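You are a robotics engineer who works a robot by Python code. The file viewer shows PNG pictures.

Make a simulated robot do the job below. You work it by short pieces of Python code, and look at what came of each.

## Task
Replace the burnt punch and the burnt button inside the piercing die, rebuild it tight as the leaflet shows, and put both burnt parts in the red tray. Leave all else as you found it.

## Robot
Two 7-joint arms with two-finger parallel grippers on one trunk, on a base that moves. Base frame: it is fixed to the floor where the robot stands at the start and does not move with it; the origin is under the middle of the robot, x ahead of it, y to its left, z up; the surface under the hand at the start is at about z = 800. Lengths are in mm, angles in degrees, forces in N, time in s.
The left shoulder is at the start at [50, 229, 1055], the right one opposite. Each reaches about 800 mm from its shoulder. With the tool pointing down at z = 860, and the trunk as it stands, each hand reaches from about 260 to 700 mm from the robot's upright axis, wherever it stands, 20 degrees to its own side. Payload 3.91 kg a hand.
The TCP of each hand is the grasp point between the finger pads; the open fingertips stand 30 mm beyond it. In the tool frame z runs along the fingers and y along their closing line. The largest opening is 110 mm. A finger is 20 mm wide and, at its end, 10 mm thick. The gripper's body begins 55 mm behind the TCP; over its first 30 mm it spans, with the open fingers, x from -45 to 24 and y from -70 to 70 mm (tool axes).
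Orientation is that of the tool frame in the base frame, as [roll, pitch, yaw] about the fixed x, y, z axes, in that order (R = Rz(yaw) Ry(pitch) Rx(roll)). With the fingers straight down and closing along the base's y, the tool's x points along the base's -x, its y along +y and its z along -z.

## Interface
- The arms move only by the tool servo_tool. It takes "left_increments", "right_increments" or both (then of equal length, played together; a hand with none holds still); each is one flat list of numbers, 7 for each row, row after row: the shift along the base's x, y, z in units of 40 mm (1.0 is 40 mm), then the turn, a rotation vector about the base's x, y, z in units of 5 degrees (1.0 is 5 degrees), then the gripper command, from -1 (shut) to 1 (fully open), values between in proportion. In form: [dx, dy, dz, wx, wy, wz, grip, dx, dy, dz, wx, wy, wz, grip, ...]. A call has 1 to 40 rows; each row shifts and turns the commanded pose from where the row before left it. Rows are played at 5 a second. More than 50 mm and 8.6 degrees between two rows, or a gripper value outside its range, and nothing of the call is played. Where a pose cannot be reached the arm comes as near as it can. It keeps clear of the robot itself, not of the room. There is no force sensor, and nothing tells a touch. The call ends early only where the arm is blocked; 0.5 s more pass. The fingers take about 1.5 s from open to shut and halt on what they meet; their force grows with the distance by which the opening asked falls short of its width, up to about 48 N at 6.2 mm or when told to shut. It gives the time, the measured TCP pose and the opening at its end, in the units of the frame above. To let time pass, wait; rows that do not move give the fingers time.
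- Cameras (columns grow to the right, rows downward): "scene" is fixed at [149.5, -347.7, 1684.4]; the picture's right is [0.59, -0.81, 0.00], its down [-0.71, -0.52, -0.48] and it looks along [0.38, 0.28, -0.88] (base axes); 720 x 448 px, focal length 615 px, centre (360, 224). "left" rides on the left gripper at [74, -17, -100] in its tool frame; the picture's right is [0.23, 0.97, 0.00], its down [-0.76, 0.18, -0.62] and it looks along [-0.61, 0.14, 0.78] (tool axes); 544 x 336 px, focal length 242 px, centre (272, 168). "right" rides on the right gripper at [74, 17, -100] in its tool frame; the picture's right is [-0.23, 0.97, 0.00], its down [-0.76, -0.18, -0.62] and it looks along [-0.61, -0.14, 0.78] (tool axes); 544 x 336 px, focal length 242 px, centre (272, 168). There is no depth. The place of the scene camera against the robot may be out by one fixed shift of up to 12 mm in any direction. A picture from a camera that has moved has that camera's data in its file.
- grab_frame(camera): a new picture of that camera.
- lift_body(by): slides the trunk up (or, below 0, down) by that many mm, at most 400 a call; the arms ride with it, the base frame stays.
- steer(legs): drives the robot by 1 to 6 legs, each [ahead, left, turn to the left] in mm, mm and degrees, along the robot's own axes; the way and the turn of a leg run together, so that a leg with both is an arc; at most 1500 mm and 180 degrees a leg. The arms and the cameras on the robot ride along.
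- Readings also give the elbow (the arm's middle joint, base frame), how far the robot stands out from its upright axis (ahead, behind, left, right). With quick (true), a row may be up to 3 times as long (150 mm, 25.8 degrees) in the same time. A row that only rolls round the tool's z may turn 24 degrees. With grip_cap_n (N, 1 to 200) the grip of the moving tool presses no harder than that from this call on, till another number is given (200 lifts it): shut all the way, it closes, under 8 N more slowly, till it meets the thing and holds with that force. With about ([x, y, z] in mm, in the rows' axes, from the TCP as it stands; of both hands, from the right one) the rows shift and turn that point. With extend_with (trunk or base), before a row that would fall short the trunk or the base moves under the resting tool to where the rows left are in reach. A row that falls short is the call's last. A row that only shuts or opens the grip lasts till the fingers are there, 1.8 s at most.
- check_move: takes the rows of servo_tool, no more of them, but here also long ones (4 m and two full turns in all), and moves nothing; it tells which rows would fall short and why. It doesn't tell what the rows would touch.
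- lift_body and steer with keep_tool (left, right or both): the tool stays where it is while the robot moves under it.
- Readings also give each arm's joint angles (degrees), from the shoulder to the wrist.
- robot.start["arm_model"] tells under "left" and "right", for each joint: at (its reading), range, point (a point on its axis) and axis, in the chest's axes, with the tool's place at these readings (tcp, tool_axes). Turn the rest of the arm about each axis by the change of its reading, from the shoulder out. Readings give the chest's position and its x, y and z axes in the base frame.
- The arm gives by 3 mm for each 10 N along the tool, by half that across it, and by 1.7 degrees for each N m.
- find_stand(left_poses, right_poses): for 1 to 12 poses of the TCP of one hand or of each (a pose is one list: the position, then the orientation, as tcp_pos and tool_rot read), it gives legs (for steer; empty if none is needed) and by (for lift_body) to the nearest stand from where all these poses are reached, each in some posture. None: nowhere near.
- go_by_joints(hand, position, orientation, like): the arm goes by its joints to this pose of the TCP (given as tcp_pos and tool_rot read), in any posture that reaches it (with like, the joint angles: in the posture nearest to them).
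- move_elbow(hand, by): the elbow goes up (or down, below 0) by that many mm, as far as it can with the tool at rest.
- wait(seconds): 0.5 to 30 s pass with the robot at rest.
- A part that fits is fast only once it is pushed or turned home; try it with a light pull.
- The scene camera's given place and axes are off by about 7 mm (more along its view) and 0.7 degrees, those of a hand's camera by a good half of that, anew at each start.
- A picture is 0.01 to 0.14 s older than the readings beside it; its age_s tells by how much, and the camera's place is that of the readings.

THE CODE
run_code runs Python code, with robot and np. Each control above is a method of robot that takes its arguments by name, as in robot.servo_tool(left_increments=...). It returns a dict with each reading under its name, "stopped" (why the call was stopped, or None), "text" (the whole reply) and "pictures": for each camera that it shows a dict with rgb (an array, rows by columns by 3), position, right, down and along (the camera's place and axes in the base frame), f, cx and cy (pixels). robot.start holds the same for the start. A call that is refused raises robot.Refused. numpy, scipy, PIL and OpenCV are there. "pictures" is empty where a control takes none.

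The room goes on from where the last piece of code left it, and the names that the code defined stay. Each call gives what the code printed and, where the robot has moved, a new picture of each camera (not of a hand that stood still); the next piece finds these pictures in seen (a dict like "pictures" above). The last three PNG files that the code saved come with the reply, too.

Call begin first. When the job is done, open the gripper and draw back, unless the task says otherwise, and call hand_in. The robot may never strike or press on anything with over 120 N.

Request:
begin()

```text
The code runs in /workdir/runs/start0.
t: 0.0
left_tcp_pos: [415.5, 1.4, 1094.2]
left_tool_rot: [180.0, 0.1, -180.0]
left_finger_gap: 109.8
left_joint angles: [109.0, 10.1, -71.8, 81.4, -73.3, 113.2, -102.3]
left_elbow: [337.9, 263.5, 1160.9]
right_tcp_pos: [387.2, -407.6, 1110.6]
right_tool_rot: [-179.9, 0.0, -180.0]
right_finger_gap: 109.8
right_joint angles: [145.9, 66.7, -116.0, 92.0, -67.7, 115.2, -154.6]
right_elbow: [135.6, -506.5, 1165.6]
trunk travel left (down, up): [-275.0, 228.0]
robot x, y, heading: [2.6, -1.3, 0.2]
stands out: [461.0, 295.0, 331.0, 571.0]
chest position: [-1.2, -0.4, 1054.1]
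chest axes: [[1.0, 0.0, 0.0], [0.0, 1.0, 0.0], [0.0, 0.0, 1.0]]
at 0 s; pictures: scene, right, left
```

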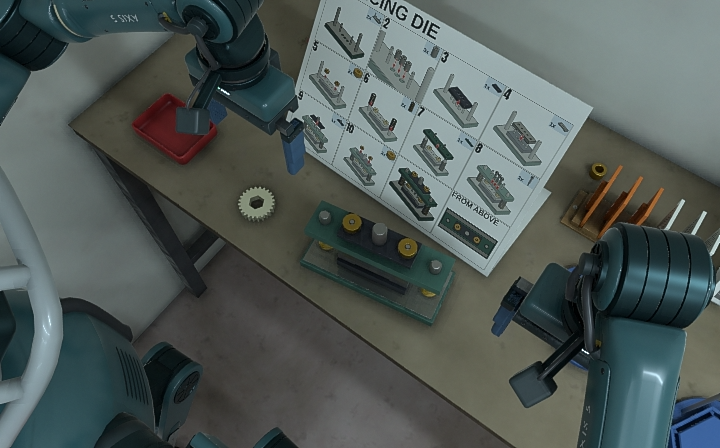

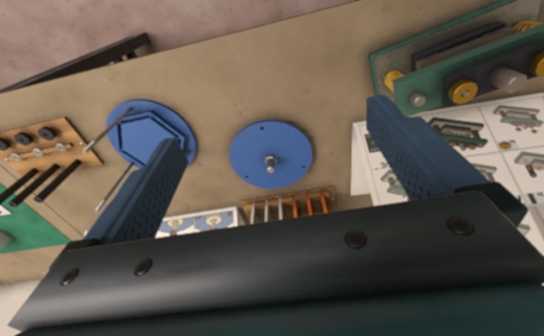

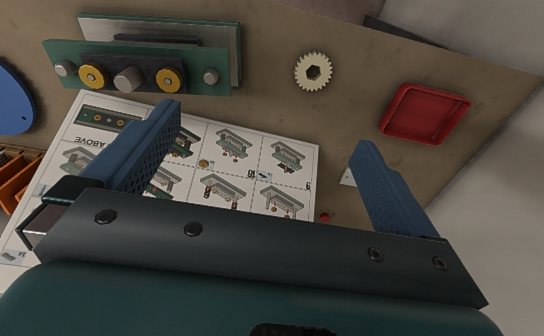

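```python
from PIL import Image
import cv2, json
print(robot.start.keys())
for k,v in robot.start.items():
    if k not in ('pictures',): print(k, v)
for c,p in robot.start['pictures'].items():
    print(c,{k:(v if k!='rgb' else v.shape) for k,v in p.items()})
def crop(p,box,s,name):
    a=p['rgb'] if isinstance(p,dict) else p
    x0,y0,x1,y1=box
    im=Image.fromarray(np.asarray(a).astype(np.uint8)).crop(box).resize((int((x1-x0)*s),int((y1-y0)*s)),Image.LANCZOS)
    im.save(name)
crop(robot.start['pictures']['scene'],(280,0,610,330),4,'a.png')
```

```text
dict_keys(['stopped', 'text', 't', 'left_tcp_pos', 'left_tool_rot', 'left_finger_gap', 'left_joint angles', 'left_elbow', 'right_tcp_pos', 'right_tool_rot', 'right_finger_gap', 'right_joint angles', 'right_elbow', 'trunk travel left (down, up)', 'robot x, y, heading', 'stands out', 'chest position', 'chest axes', 'pictures', 'arm_model'])
stopped None
text t: 0.0
left_tcp_pos: [415.5, 1.4, 1094.2]
left_tool_rot: [180.0, 0.1, -180.0]
left_finger_gap: 109.8
left_joint angles: [109.0, 10.1, -71.8, 81.4, -73.3, 113.2, -102.3]
left_elbow: [337.9, 263.5, 1160.9]
right_tcp_pos: [387.2, -407.6, 1110.6]
right_tool_rot: [-179.9, 0.0, -180.0]
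right_finger_gap: 109.8
right_joint angles: [145.9, 66.7, -116.0, 92.0, -67.7, 115.2, -154.6]
right_elbow: [135.6, -506.5, 1165.6]
trunk travel left (down, up): [-275.0, 228.0]
robot x, y, heading: [2.6, -1.3, 0.2]
stands out: [461.0, 295.0, 331.0, 571.0]
chest position: [-1.2, -0.4, 1054.1]
chest axes: [[1.0, 0.0, 0.0], [0.0, 1.0, 0.0], [0.0, 0.0, 1.0]]
t 0.0
left_tcp_pos [415.5, 1.4, 1094.2]
left_tool_rot [180.0, 0.1, -180.0]
left_finger_gap 109.8
left_joint angles [109.0, 10.1, -71.8, 81.4, -73.3, 113.2, -102.3]
left_elbow [337.9, 263.5, 1160.9]
right_tcp_pos [387.2, -407.6, 1110.6]
right_tool_rot [-179.9, 0.0, -180.0]
right_finger_gap 109.8
right_joint angles [145.9, 66.7, -116.0, 92.0, -67.7, 115.2, -154.6]
right_elbow [135.6, -506.5, 1165.6]
trunk travel left (down, up) [-275.0, 228.0]
robot x, y, heading [2.6, -1.3, 0.2]
stands out [461.0, 295.0, 331.0, 571.0]
chest position [-1.2, -0.4, 1054.1]
chest axes [[1.0, 0.0, 0.0], [0.0, 1.0, 0.0], [0.0, 0.0, 1.0]]
arm_model {'left': {'at': [109.04, 10.13, -71.81, 81.37, -73.26, 113.19, -102.28], 'range': [[-66.0, 170.0], [-23.0, 147.0], [-147.0, 147.0], [2.0, 144.0], [-164.0, 164.0], [-115.0, 115.0], [-172.0, 172.0]], 'point': [[50.0, 164.6, 0.0], [50.0, 229.0, 0.0], [136.5, 245.3, 29.9], [339.6, 264.8, 106.5], [376.6, 184.8, 149.6], [416.3, 1.6, 230.0], [416.4, 1.6, 175.0]], 'axis': [[0.0, -1.0, 0.0], [-0.3262, 0.0, 0.9453], [-0.9306, -0.1758, -0.3211], [0.3618, -0.3074, -0.8801], [-0.195, 0.8982, -0.3939], [0.9772, 0.2123, 0.0003], [-0.0003, 0.0001, 1.0]], 'slides': [False, False, False, False, False, False, False], 'tcp': [416.4, 1.6, 40.0], 'tool_axes': [[-1.0, 0.0005, -0.0003], [0.0005, 1.0, -0.0001], [0.0003, -0.0001, -1.0]]}, 'right': {'at': [145.89, 66.65, -116.02, 92.02, -67.71, 115.16, -154.6], 'range': [[-66.0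, 170.0], [-23.0, 147.0], [-147.0, 147.0], [2.0, 144.0], [-164.0, 164.0], [-115.0, 115.0], [-172.0, 172.0]], 'point': [[50.0, -164.6, 0.0], [50.0, -229.0, 0.0], [70.7, -314.4, 30.5], [135.4, -506.5, 110.5], [218.9, -487.3, 158.2], [385.7, -408.1, 244.9], [385.7, -408.1, 189.9]], 'axis': [[0.0, -1.0, 0.0], [0.828, 0.0, -0.5608], [0.2222, -0.9181, 0.3281], [-0.5182, 0.1739, 0.8374], [0.8176, 0.3882, 0.4253], [-0.4289, 0.9033, 0.0], [0.0001, 0.0, -1.0]], 'slides': [False, False, False, False, False, False, False], 'tcp': [385.7, -408.1, 54.9], 'tool_axes': [[-1.0, 0.0, -0.0001], [0.0, 1.0, 0.0], [0.0001, 0.0, -1.0]]}}
scene {'position': array([ 149.5, -347.7, 1684.4]), 'right': array([ 0.591 , -0.8067,  0.    ]), 'down': array([-0.7095, -0.5198, -0.4758]), 'along': array([ 0.3838,  0.2812, -0.8796]), 'f': 615.4, 'cx': 360.0, 'cy': 224.0, 'age_s': 0.029, 'rgb': (448, 720, 3)}
right {'position': array([ 310.9, -389.8, 1210.7]), 'right': array([0.2266, 0.974 , 0.    ]), 'down': array([ 0.7619, -0.1773,  0.623 ]), 'along': array([ 0.6068, -0.1411, -0.7822]), 'f': 241.5, 'cx': 272.0, 'cy': 168.0, 'age_s': 0.031, 'rgb': (336, 544, 3)}
left {'position': array([ 343.5,  -16.7, 1195.6]), 'right': array([-2.279e-01,  9.736e-01,  7.000e-04]), 'down': array([0.7622, 0.1779, 0.6224]), 'along': array([ 0.6059,  0.1424, -0.7827]), 'f': 241.5, 'cx': 272.0, 'cy': 168.0, 'age_s': 0.017, 'rgb': (336, 544, 3)}
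at 0 s; pictures: a.png
```

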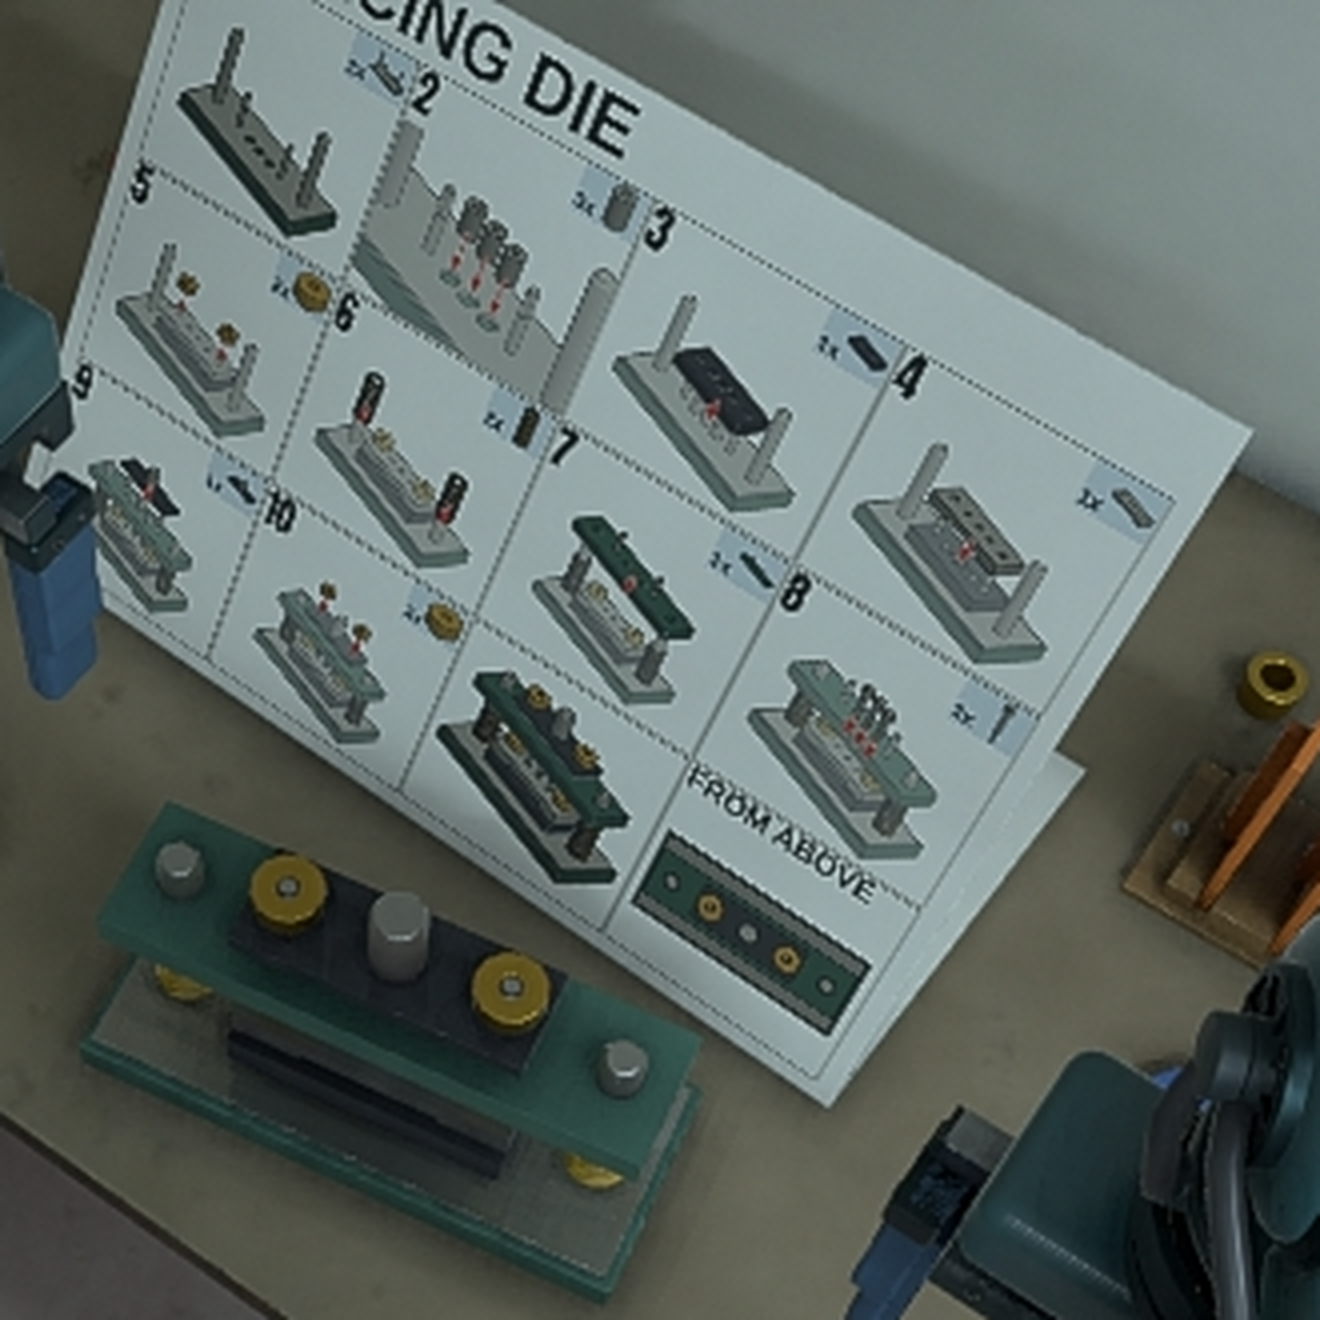

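```python
from scipy.spatial.transform import Rotation as Rot
def ray(p,u,v):
    d=np.array(p['along'])*p['f']+np.array(p['right'])*(u-p['cx'])+np.array(p['down'])*(v-p['cy'])
    return np.array(p['position'],float), d/np.linalg.norm(d)
def onz(p,u,v,z):
    o,d=ray(p,u,v); return o+d*(z-o[2])/d[2]
def proj(p,X):
    d=np.array(X,float)-np.array(p['position'])
    z=d@np.array(p['along'])
    return np.array([p['cx']+p['f']*(d@np.array(p['right']))/z, p['cy']+p['f']*(d@np.array(p['down']))/z])
def tri(obs):
    A=np.zeros((3,3));b=np.zeros(3)
    rs=[ray(*o) for o in obs]
    for o,d in rs:
        M=np.eye(3)-np.outer(d,d);A+=M;b+=M@o
    X=np.linalg.solve(A,b)
    return X,[float(np.linalg.norm(np.cross(X-o,d))) for o,d in rs]
np.set_printoptions(precision=1,suppress=True)
S=robot.start['pictures']['scene'];L=robot.start['pictures']['left'];Rr=robot.start['pictures']['right']
for n,uv in dict(tray=(175,128),gear=(256,203),c1=(301,265),c2=(431,325),c3=(455,273),brass=(598,171),leafR=(488,276),tabedge=(70,125),tab2=(515,447)).items():
    print(n,onz(S,*uv,800))
for n,a,b in [('post L',(325,216),(211,77)),('post R',(436,266),(62,69)),('nutL',(352,221),(169,78)),('nutR',(408,246),(91,76)),('shank',(380,229),(127,82)),('gear',(256,202),(313,72))]:
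    print(n,tri([(S,*a),(L,*b)]))
crop(L,(0,0,544,336),2.5,'b.png');crop(Rr,(0,0,544,336),2.5,'c.png')
```

```text
tray [497.4 316.4 800. ]
gear [465.1  98.2 800. ]
c1 [421.1 -33.4 800. ]
c2 [ 459.4 -252.7  800. ]
c3 [ 552.9 -236.6  800. ]
brass [ 859.7 -333.   800. ]
leafR [ 579.1 -280.9  800. ]
tabedge [391.2 472.7 800. ]
tab2 [ 381.2 -440.5  800. ]
post L (array([449.1, -61.6, 934.4]), [8.417400882985815, 8.417400882985909])
post R (array([ 483.3, -225.9,  919.2]), [8.064841215167814, 8.064841215167533])
nutL (array([ 457.3, -101.4,  946.9]), [10.326164039830823, 10.326164039830706])
nutR (array([ 475.4, -183. ,  940. ]), [9.086392418372201, 9.086392418372283])
shank (array([ 468.4, -141.1,  951.9]), [9.565452868857129, 9.565452868857234])
gear (array([424.1,  48.9, 903. ]), [5.704313841900144, 5.704313841900246])
at 0 s; pictures: b.png, c.png
```

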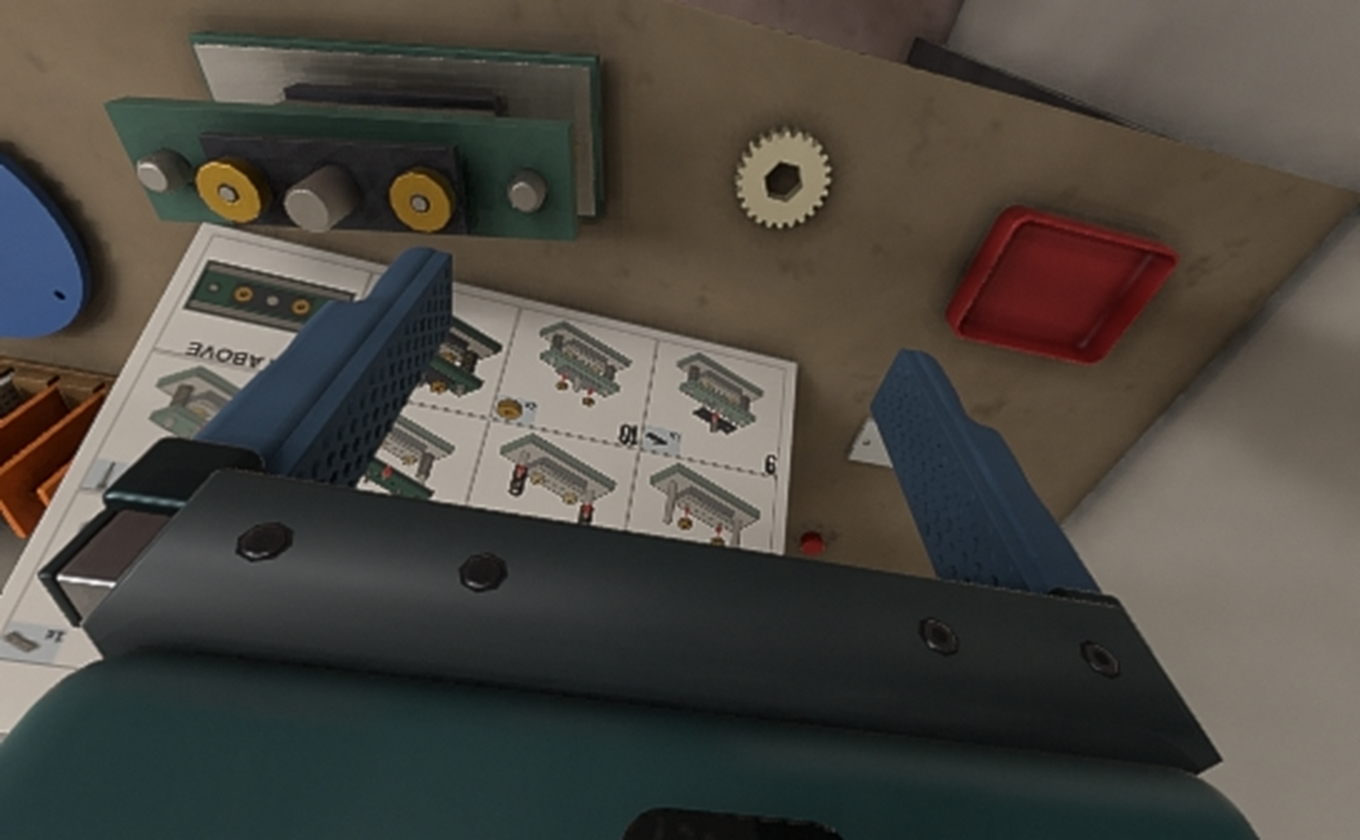

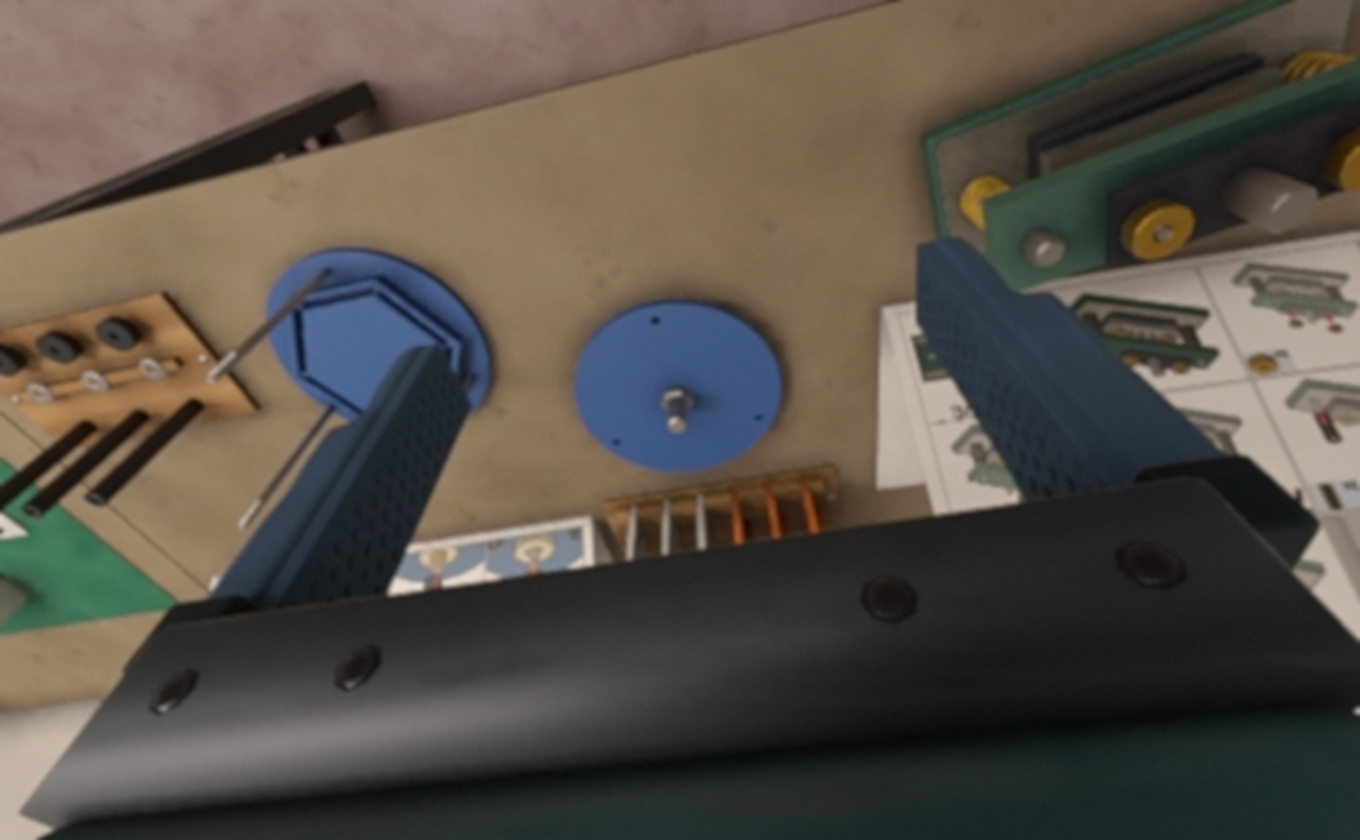

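```python
R0=Rot.from_euler('xyz',[180,0,180],degrees=True)
def RT(yaw=0,tilt=0,roll=0):
    return Rot.from_euler('z',yaw,degrees=True)*Rot.from_euler('y',-tilt,degrees=True)*Rot.from_euler('x',roll,degrees=True)*R0
st=dict(robot.start)
G={'left':1.0,'right':1.0}
def upd(r):
    global st
    st=r
    if r.get('stopped'): print('STOPPED:',r['stopped'])
    return r
def pose(h):
    return np.array(st[h+'_tcp_pos'],float),Rot.from_euler('xyz',st[h+'_tool_rot'],degrees=True)
def g_of(gap): return float(np.clip(gap/55-1,-1,1))
def mkrows(p0,r0,p1,r1,g,step=30,astep=6,n=None):
    dp=np.array(p1,float)-p0; rv=(r1*r0.inv()).as_rotvec(degrees=True)
    if n is None: n=max(1,int(np.ceil(max(np.linalg.norm(dp)/step,np.linalg.norm(rv)/astep))))
    return [list(dp/n/40)+list(rv/n/5)+[g] for _ in range(n)]
def play(h,rows,**kw):
    r=None
    for i in range(0,len(rows),40):
        r=upd(robot.servo_tool(**{h+'_increments':[float(x) for row in rows[i:i+40] for x in row]},**kw))
        if r.get('stopped'): break
    return r
def show(h):
    print(h,st[h+'_tcp_pos'],st[h+'_tool_rot'],'gap',st[h+'_finger_gap'],'q',st[h+'_joint angles'],'t',st['t'])
def move(h,p=None,R=None,gap=None,step=30,astep=6,quiet=False,**kw):
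    p0,r0=pose(h)
    if p is None:p=p0
    if R is None:R=r0
    if gap is not None:G[h]=g_of(gap)
    r=play(h,mkrows(p0,r0,p,R,G[h],step,astep),**kw)
    if not quiet: show(h)
    return r
def chk(h,p,R):
    p0,r0=pose(h)
    rows=mkrows(p0,r0,p,R,G[h],45,8)
    r=robot.check_move(**{h+'_increments':[float(x) for row in rows for x in row]})
    print(r['text']); return r
def snap(c):
    r=robot.grab_frame(camera=c); return r['pictures'][c]
def view(p,name,s=2.5,box=None,flip=True):
    a=np.asarray(p['rgb']).astype(np.uint8)
    im=Image.fromarray(a)
    if box: im=im.crop(box)
    im=im.resize((int(im.width*s),int(im.height*s)),Image.LANCZOS)
    if flip: im=im.rotate(180)
    im.save(name)
print(onz(L,318,145,800),onz(L,82,90,800))
chk('left',[450,-30,1094],RT(0,40))
```

```text
[573.7 129.4 800. ] [ 560.1 -290.4  800. ]
every row is in reach
at 0 s; pictures: scene
```

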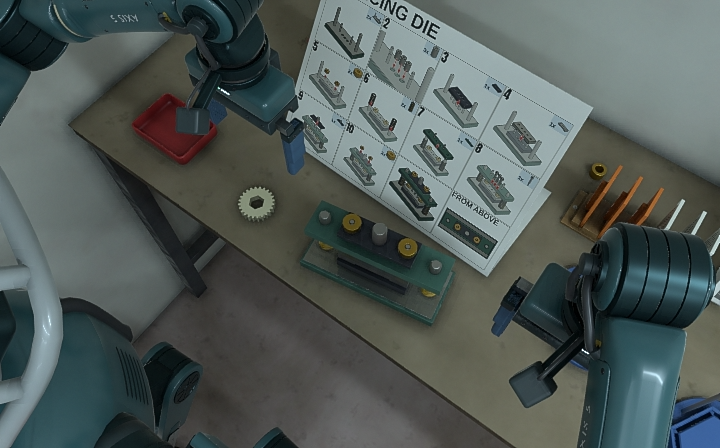

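```python
r=move('left',[470,0,1094],RT(0,40))
P1=snap('left');view(P1,'a.png')
```

```text
left [470.5, -0.3, 1093.8] [-179.9, 39.7, -179.9] gap 109.8 q [121.6, 16.3, -89.7, 100.8, -97.9, 89.5, -95.4] t 1.8
at 2 s; pictures: scene, left, a.png
```

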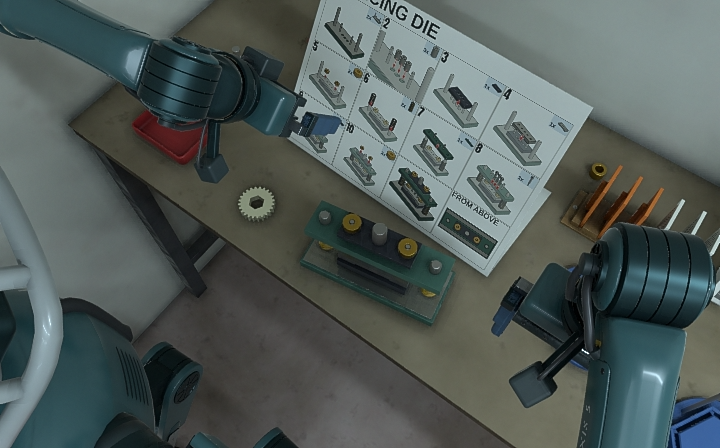

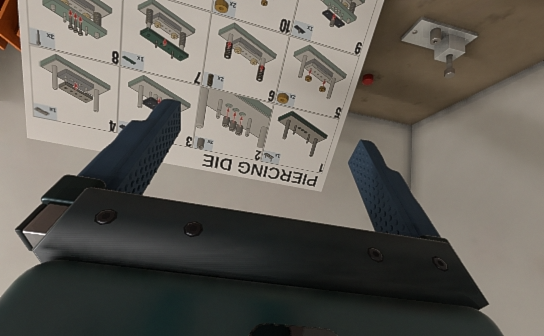

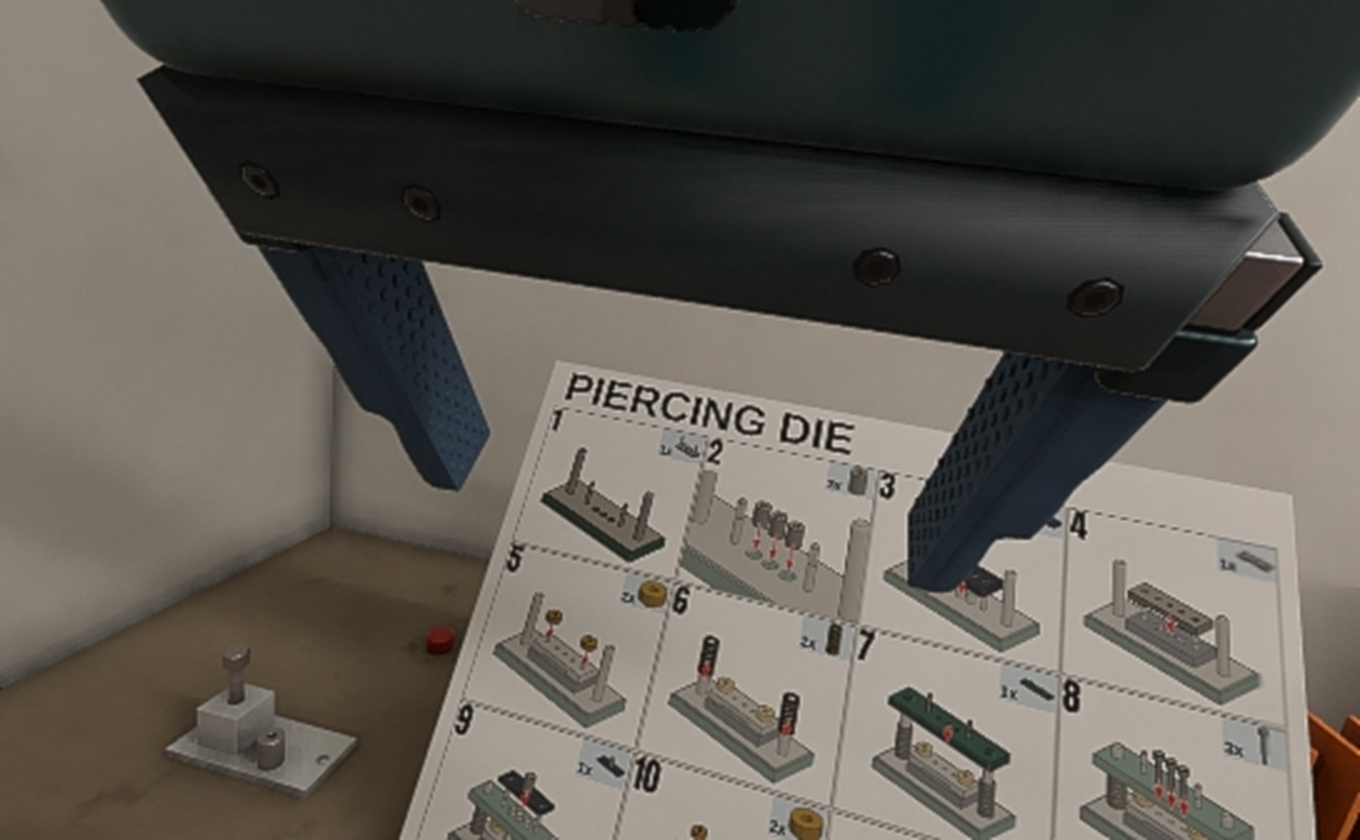

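```python
print(tri([(S,593,106),(P1,27.2,138)]))
print(tri([(S,315,46),(P1,338.5,112.5)]))
print(tri([(L,325,217),(P1,368,80)]))
print(onz(P1,432,38,800),onz(P1,368,80,805))
print(P1['position'])
```

```text
(array([ 718.8, -294.6, 1070.7]), [8.625520760554334, 8.625520760554574])
(array([692.6, 133. , 943.1]), [7.888255680074968, 7.888255680074869])
(array([729.7, 195.1, 839.5]), [1.1410155025013136, 1.1410155025013309])
[644.2 252.3 800. ] [776.  219.7 805. ]
[ 350.5  -17.7 1125.8]
at 2 s; pictures: none, as the robot has not moved
```

```python
CAM={'left':np.array([74,-17,-100.]),'right':np.array([74,17,-100.])}
def look(h,campos,R,**kw):
    return move(h,np.array(campos,float)-R.apply(CAM[h]),R,**kw)
LF=[]
def rect(p,y0,y1,s0,s1,k=5):
    # rectify leaflet plane: s = distance up the slope
    o=np.array([567,0,800.]);up=np.array([148,0,275.]);up/=np.linalg.norm(up)
    src=np.float32([proj(p,o+up*s+np.array([0,y,0])) for y,s in[(y0,s1),(y1,s1),(y1,s0),(y0,s0)]])
    W=int(abs(y1-y0)*k);H=int((s1-s0)*k)
    M=cv2.getPerspectiveTransform(src,np.float32([[0,0],[W,0],[W,H],[0,H]]))
    return cv2.warpPerspective(np.asarray(p['rgb']).astype(np.uint8),M,(W,H),flags=cv2.INTER_LANCZOS4)
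look('left',[495,0,1100],RT(0,40));LF.append(snap('left'))
Image.fromarray(rect(LF[-1],150,-110,160,300,6)).save('a.png')
look('left',[495,-190,1100],RT(0,40));LF.append(snap('left'))
Image.fromarray(rect(LF[-1],-50,-310,160,300,6)).save('b.png')
```

```text
left [615.3, 17.2, 1070.4] [179.8, 39.9, 179.8] gap 109.8 q [112.8, 10.8, -94.4, 71.5, -103.9, 77.8, -117.4] t 3.3
left [617.0, -143.1, 1072.1] [-179.8, 40.0, -179.8] gap 109.8 q [111.2, -24.2, -93.3, 28.3, -102.4, 77.1, -125.4] t 4.9
at 5 s; pictures: scene, left, a.png, b.png
```

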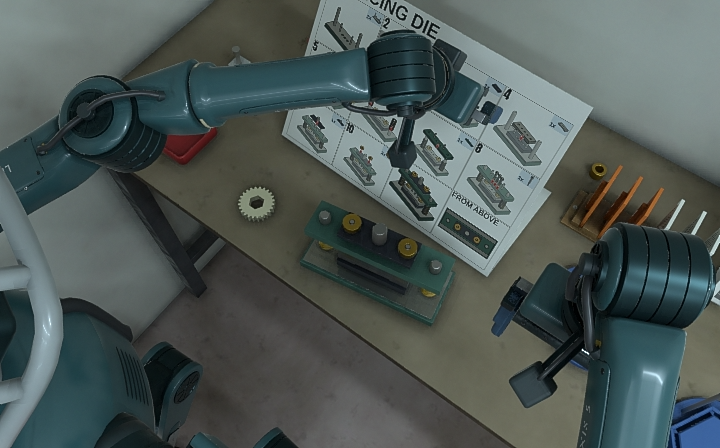

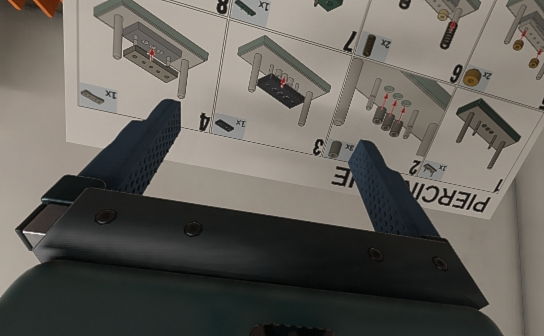

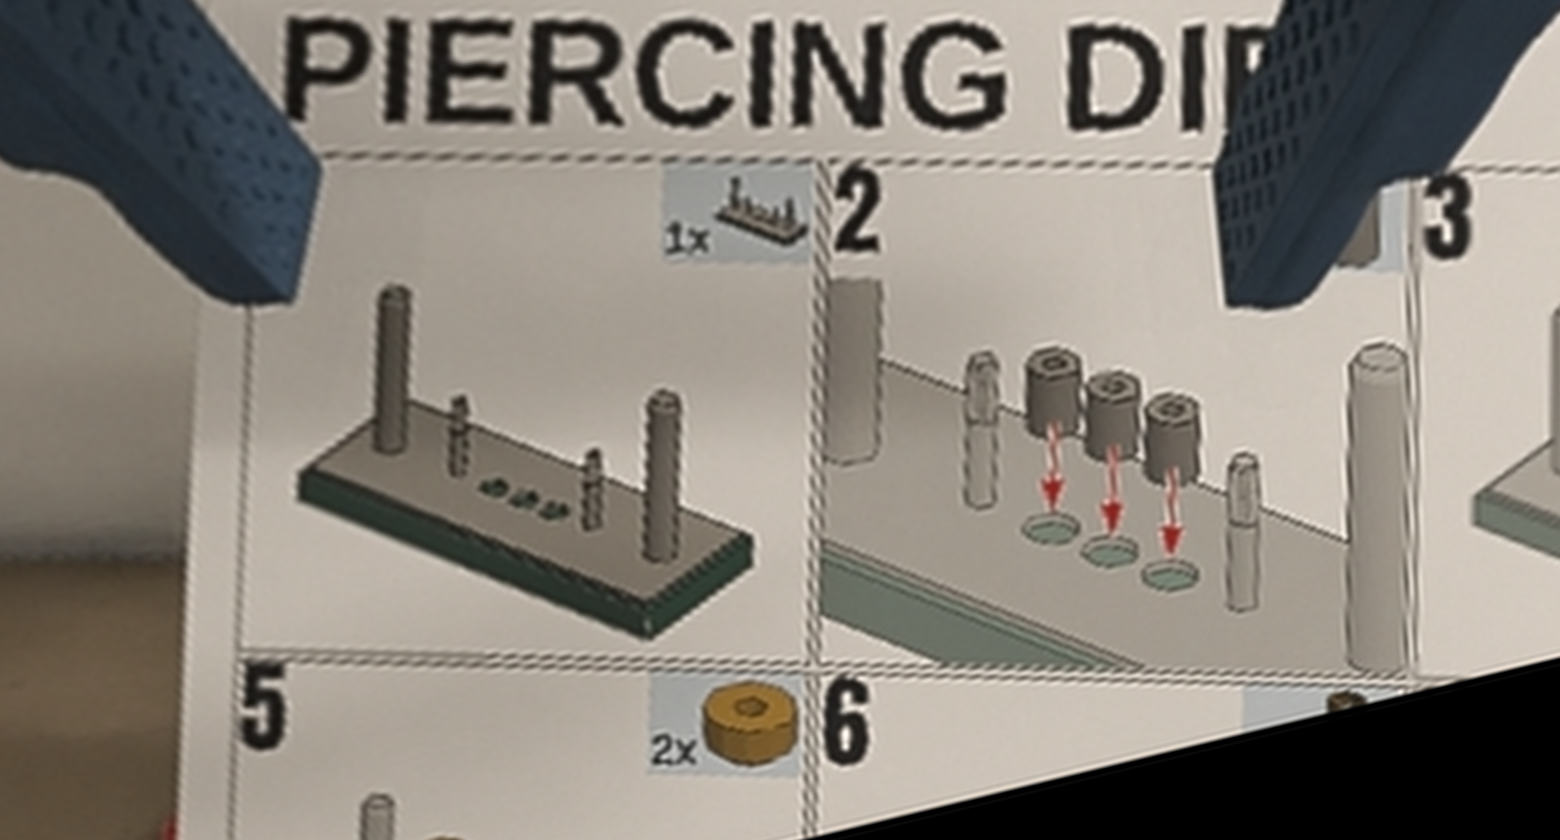

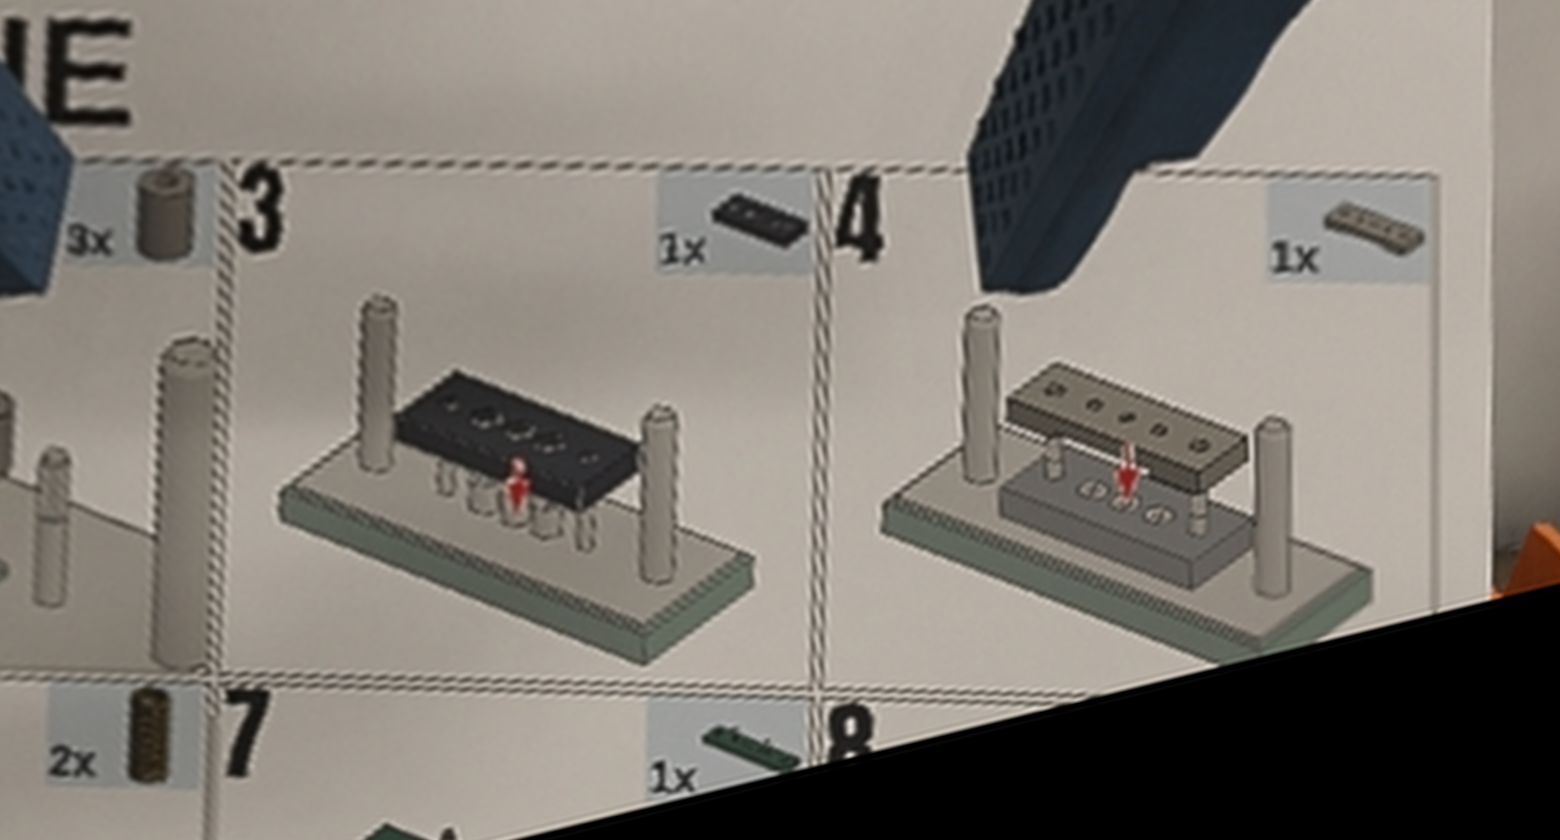

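```python
look('left',[470,-140,1050],RT(0,33));LF.append(snap('left'))
Image.fromarray(rect(LF[-1],-50,-310,70,210,6)).save('b.png')
look('left',[470,10,1050],RT(0,33));LF.append(snap('left'))
Image.fromarray(rect(LF[-1],150,-110,70,210,6)).save('a.png')
```

```text
left [584.5, -123.0, 1004.7] [-180.0, 33.6, -179.9] gap 109.8 q [105.8, -12.9, -92.7, 52.0, -104.5, 80.5, -113.5] t 5.9
left [587.8, 27.6, 1008.8] [-179.9, 32.9, 179.9] gap 109.8 q [106.9, 15.3, -93.0, 80.3, -104.1, 80.3, -113.5] t 7.6
at 8 s; pictures: scene, left, b.png, a.png
```

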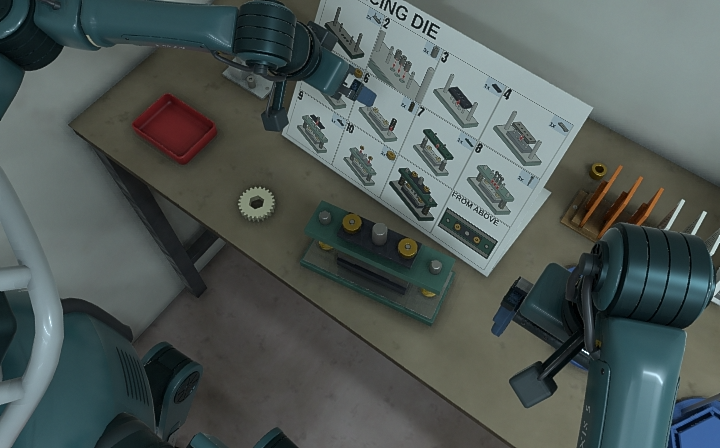

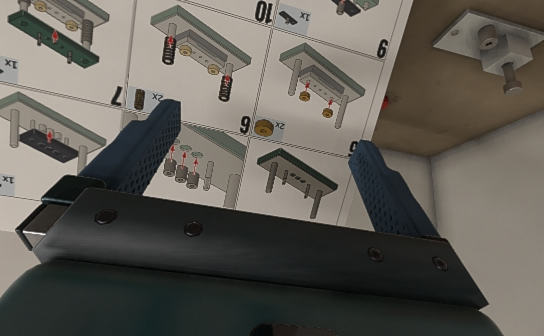

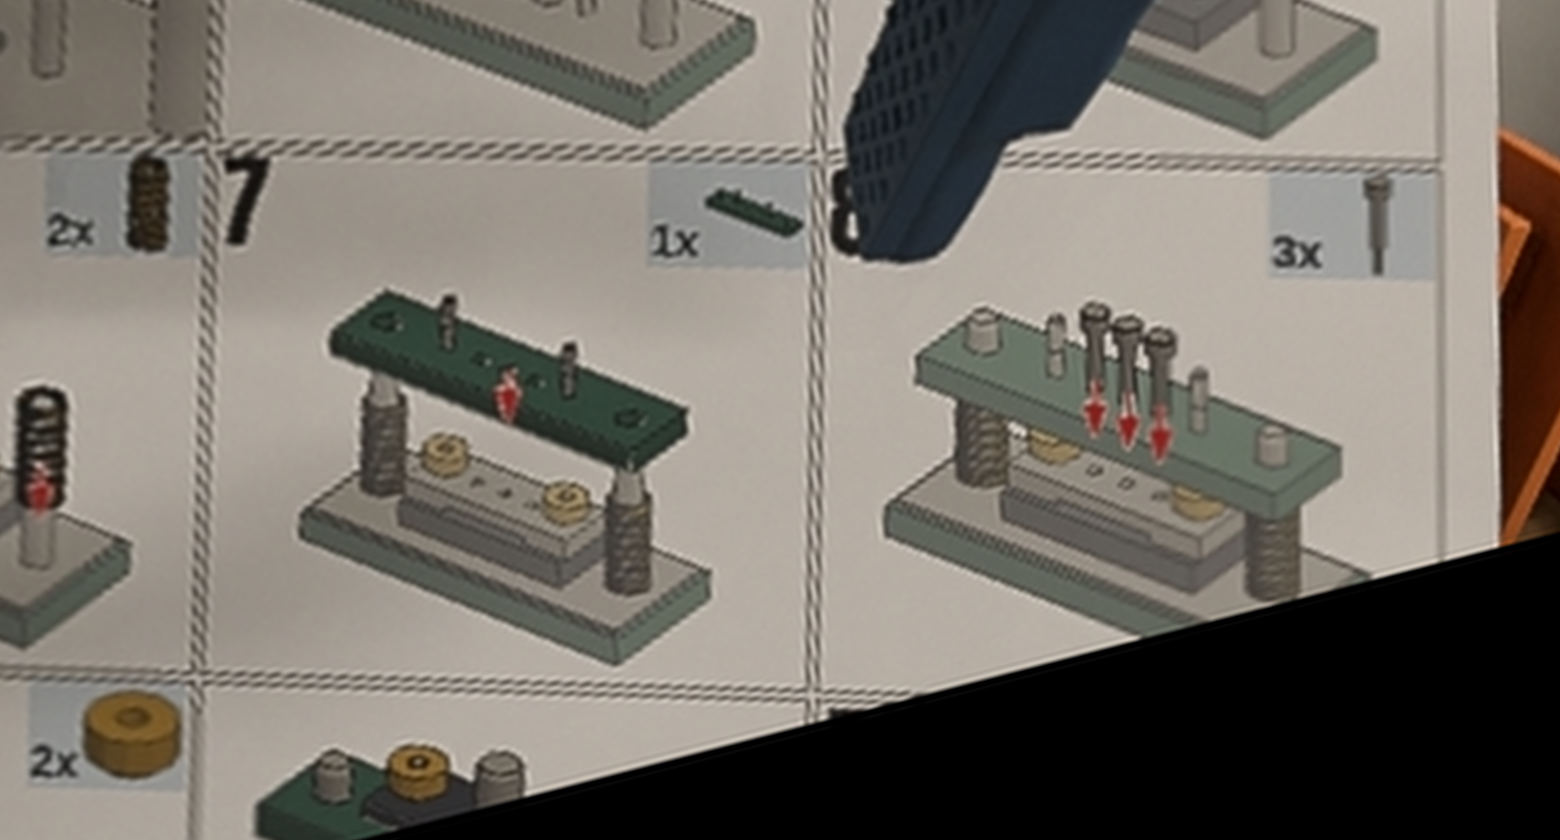

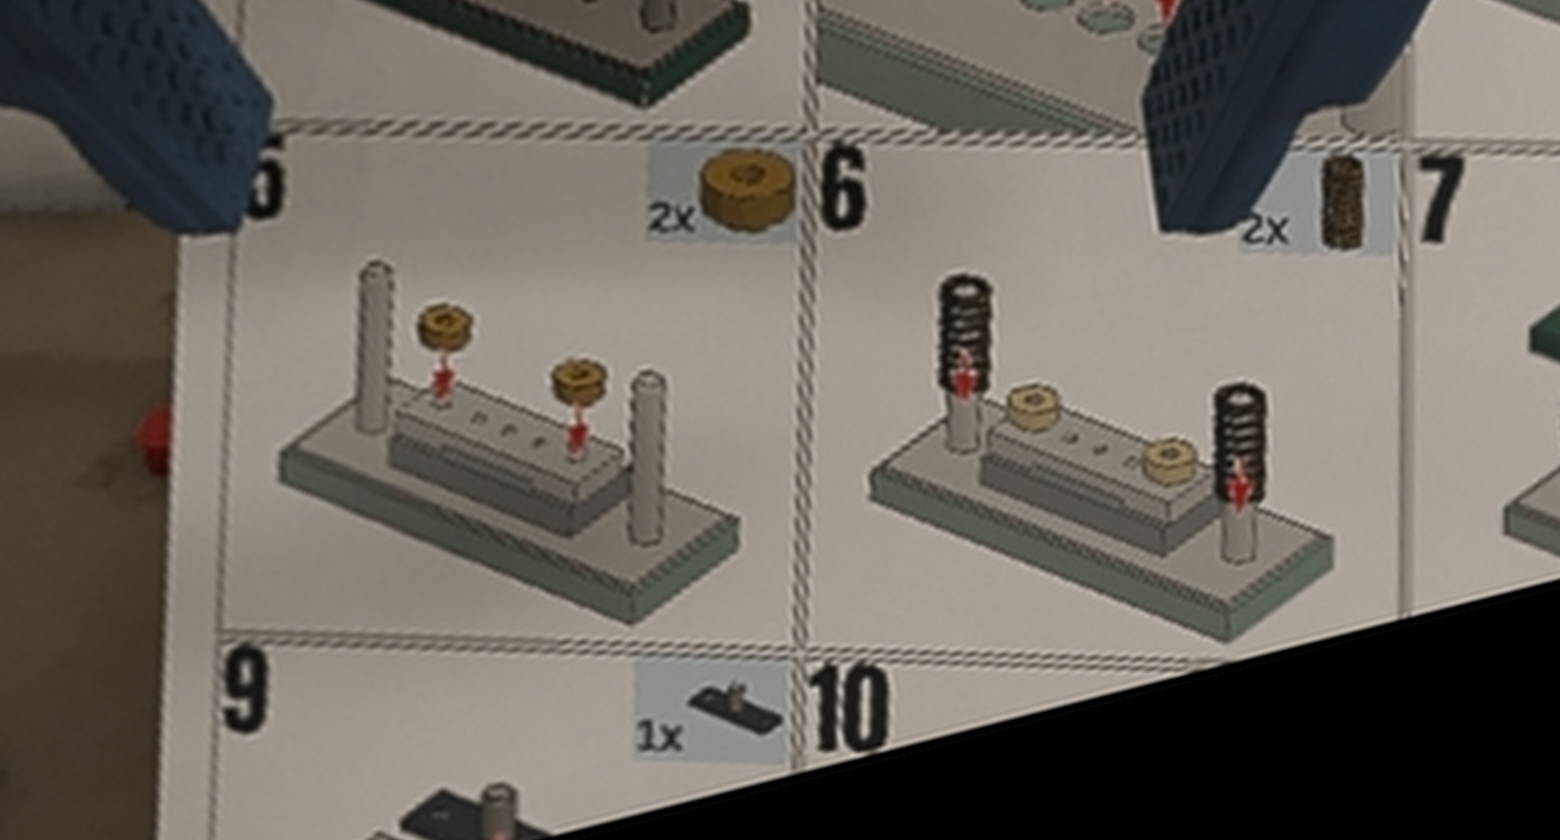

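```python
look('left',[475,10,1040],RT(0,12));LF.append(snap('left'))
Image.fromarray(rect(LF[-1],150,-110,-10,130,6)).save('a.png')
look('left',[470,-130,1060],RT(0,12));LF.append(snap('left'))
Image.fromarray(rect(LF[-1],-50,-310,-10,130,6)).save('b.png')
```

```text
left [568.2, 27.9, 956.8] [179.7, 11.7, 179.9] gap 109.8 q [101.3, 11.0, -91.2, 68.1, -90.0, 88.8, -123.0] t 8.9
left [565.0, -111.9, 977.7] [-179.7, 11.9, -179.8] gap 109.8 q [103.1, -18.0, -89.9, 34.7, -89.1, 90.6, -127.3] t 10.5
at 10 s; pictures: scene, left, a.png, b.png
```

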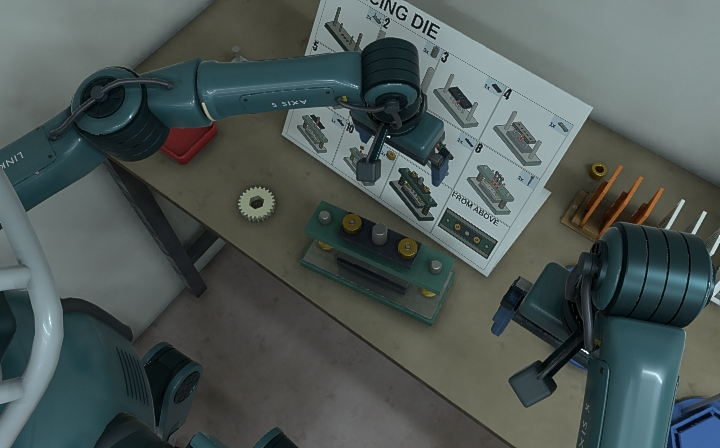

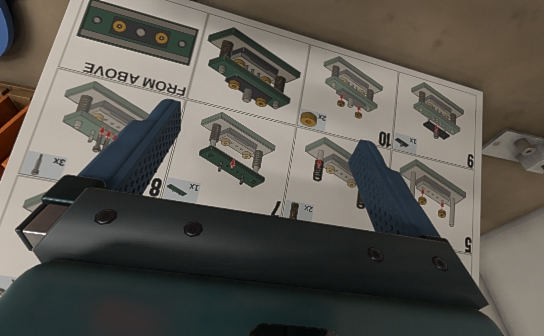

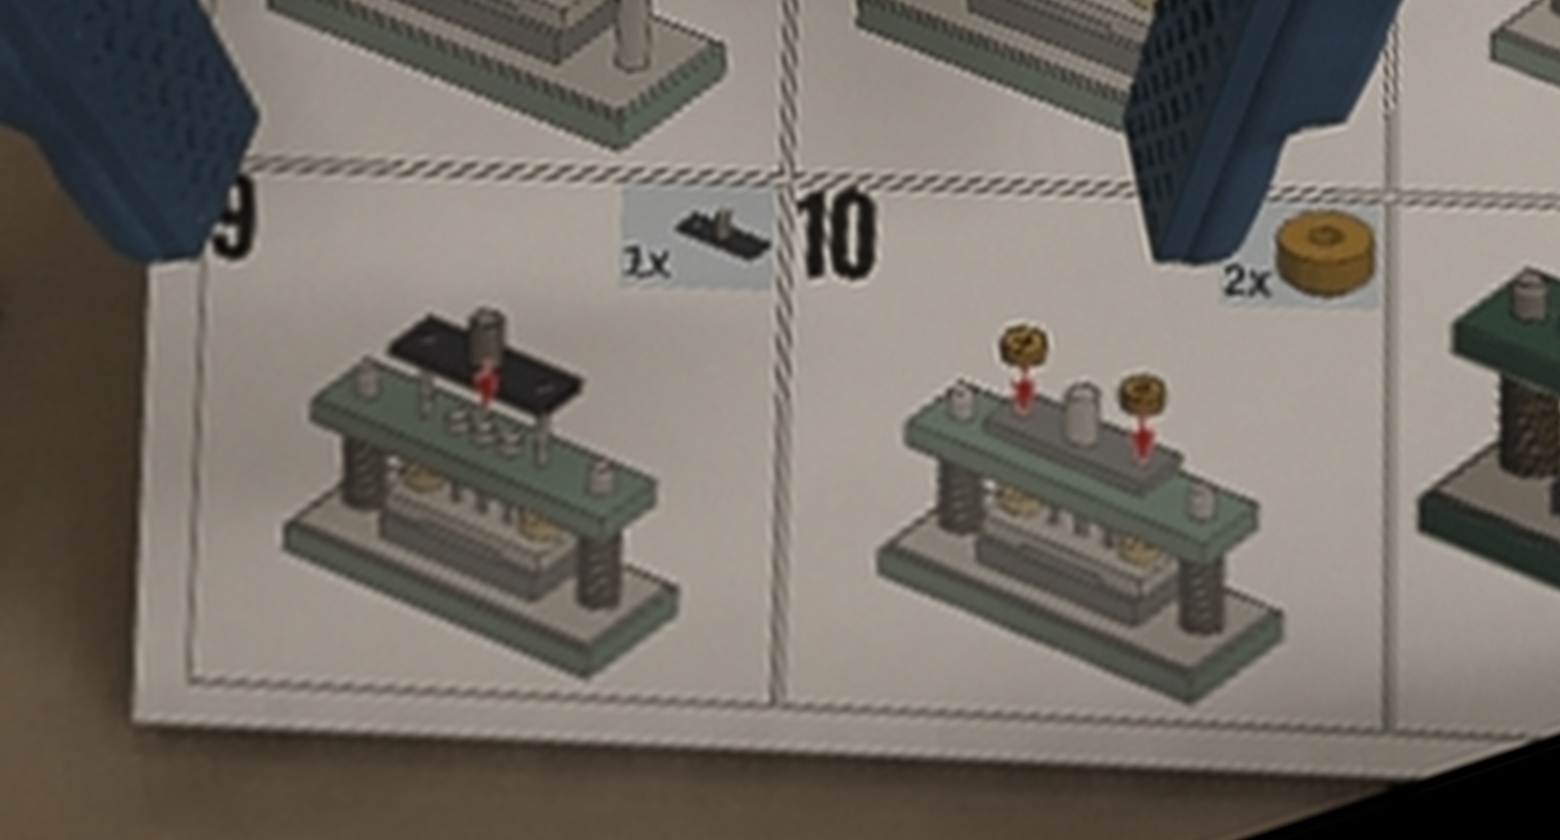

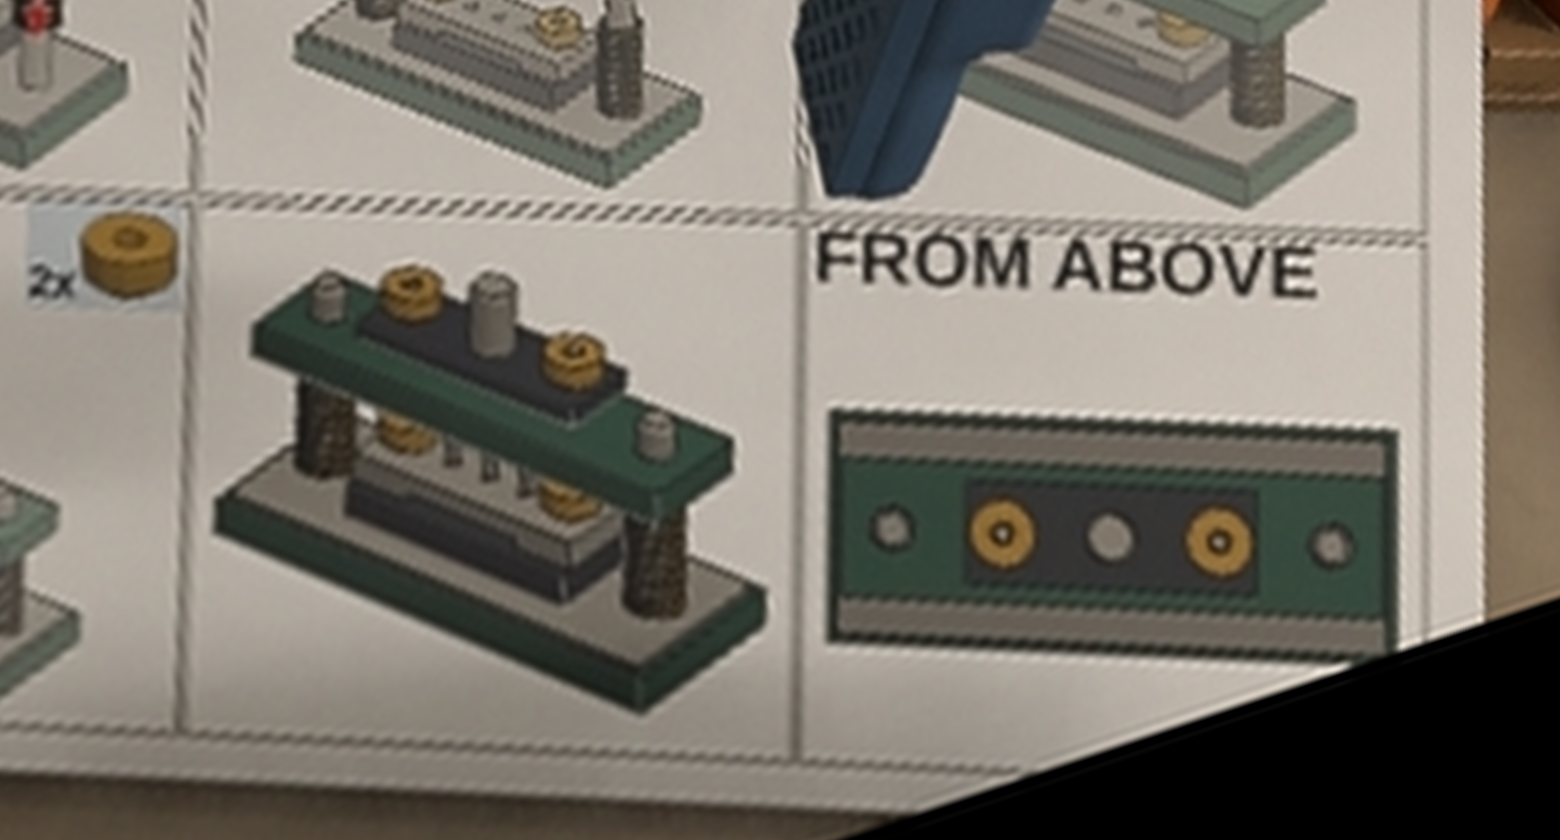

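```python
import time
move('left',[470,0,1050],RT(0,0))
def eul(R): return [float(x) for x in R.as_euler('xyz',degrees=True)]
poses=[[470,-230,1000]+eul(RT(100)),[470,-230,850]+eul(RT(100)),[440,-330,840]+eul(RT(100)),[640,250,860]+eul(RT(100)),[480,300,860]+eul(RT(100))]
print(robot.find_stand(left_poses=poses))
print(st['stands out'])
```

```text
left [467.6, -2.0, 1049.3] [-179.9, 0.3, 179.8] gap 109.8 q [109.3, 9.6, -83.4, 74.4, -74.1, 104.0, -112.3] t 12.3
{'stopped': None, 'text': 'legs: [[150.0, -150.0, 0.0]]\nby: 0.0', 'legs': [[150.0, -150.0, 0.0]], 'by': 0.0, 'pictures': {}}
[513.0, 295.0, 324.0, 571.0]
at 12 s; pictures: scene, left
```

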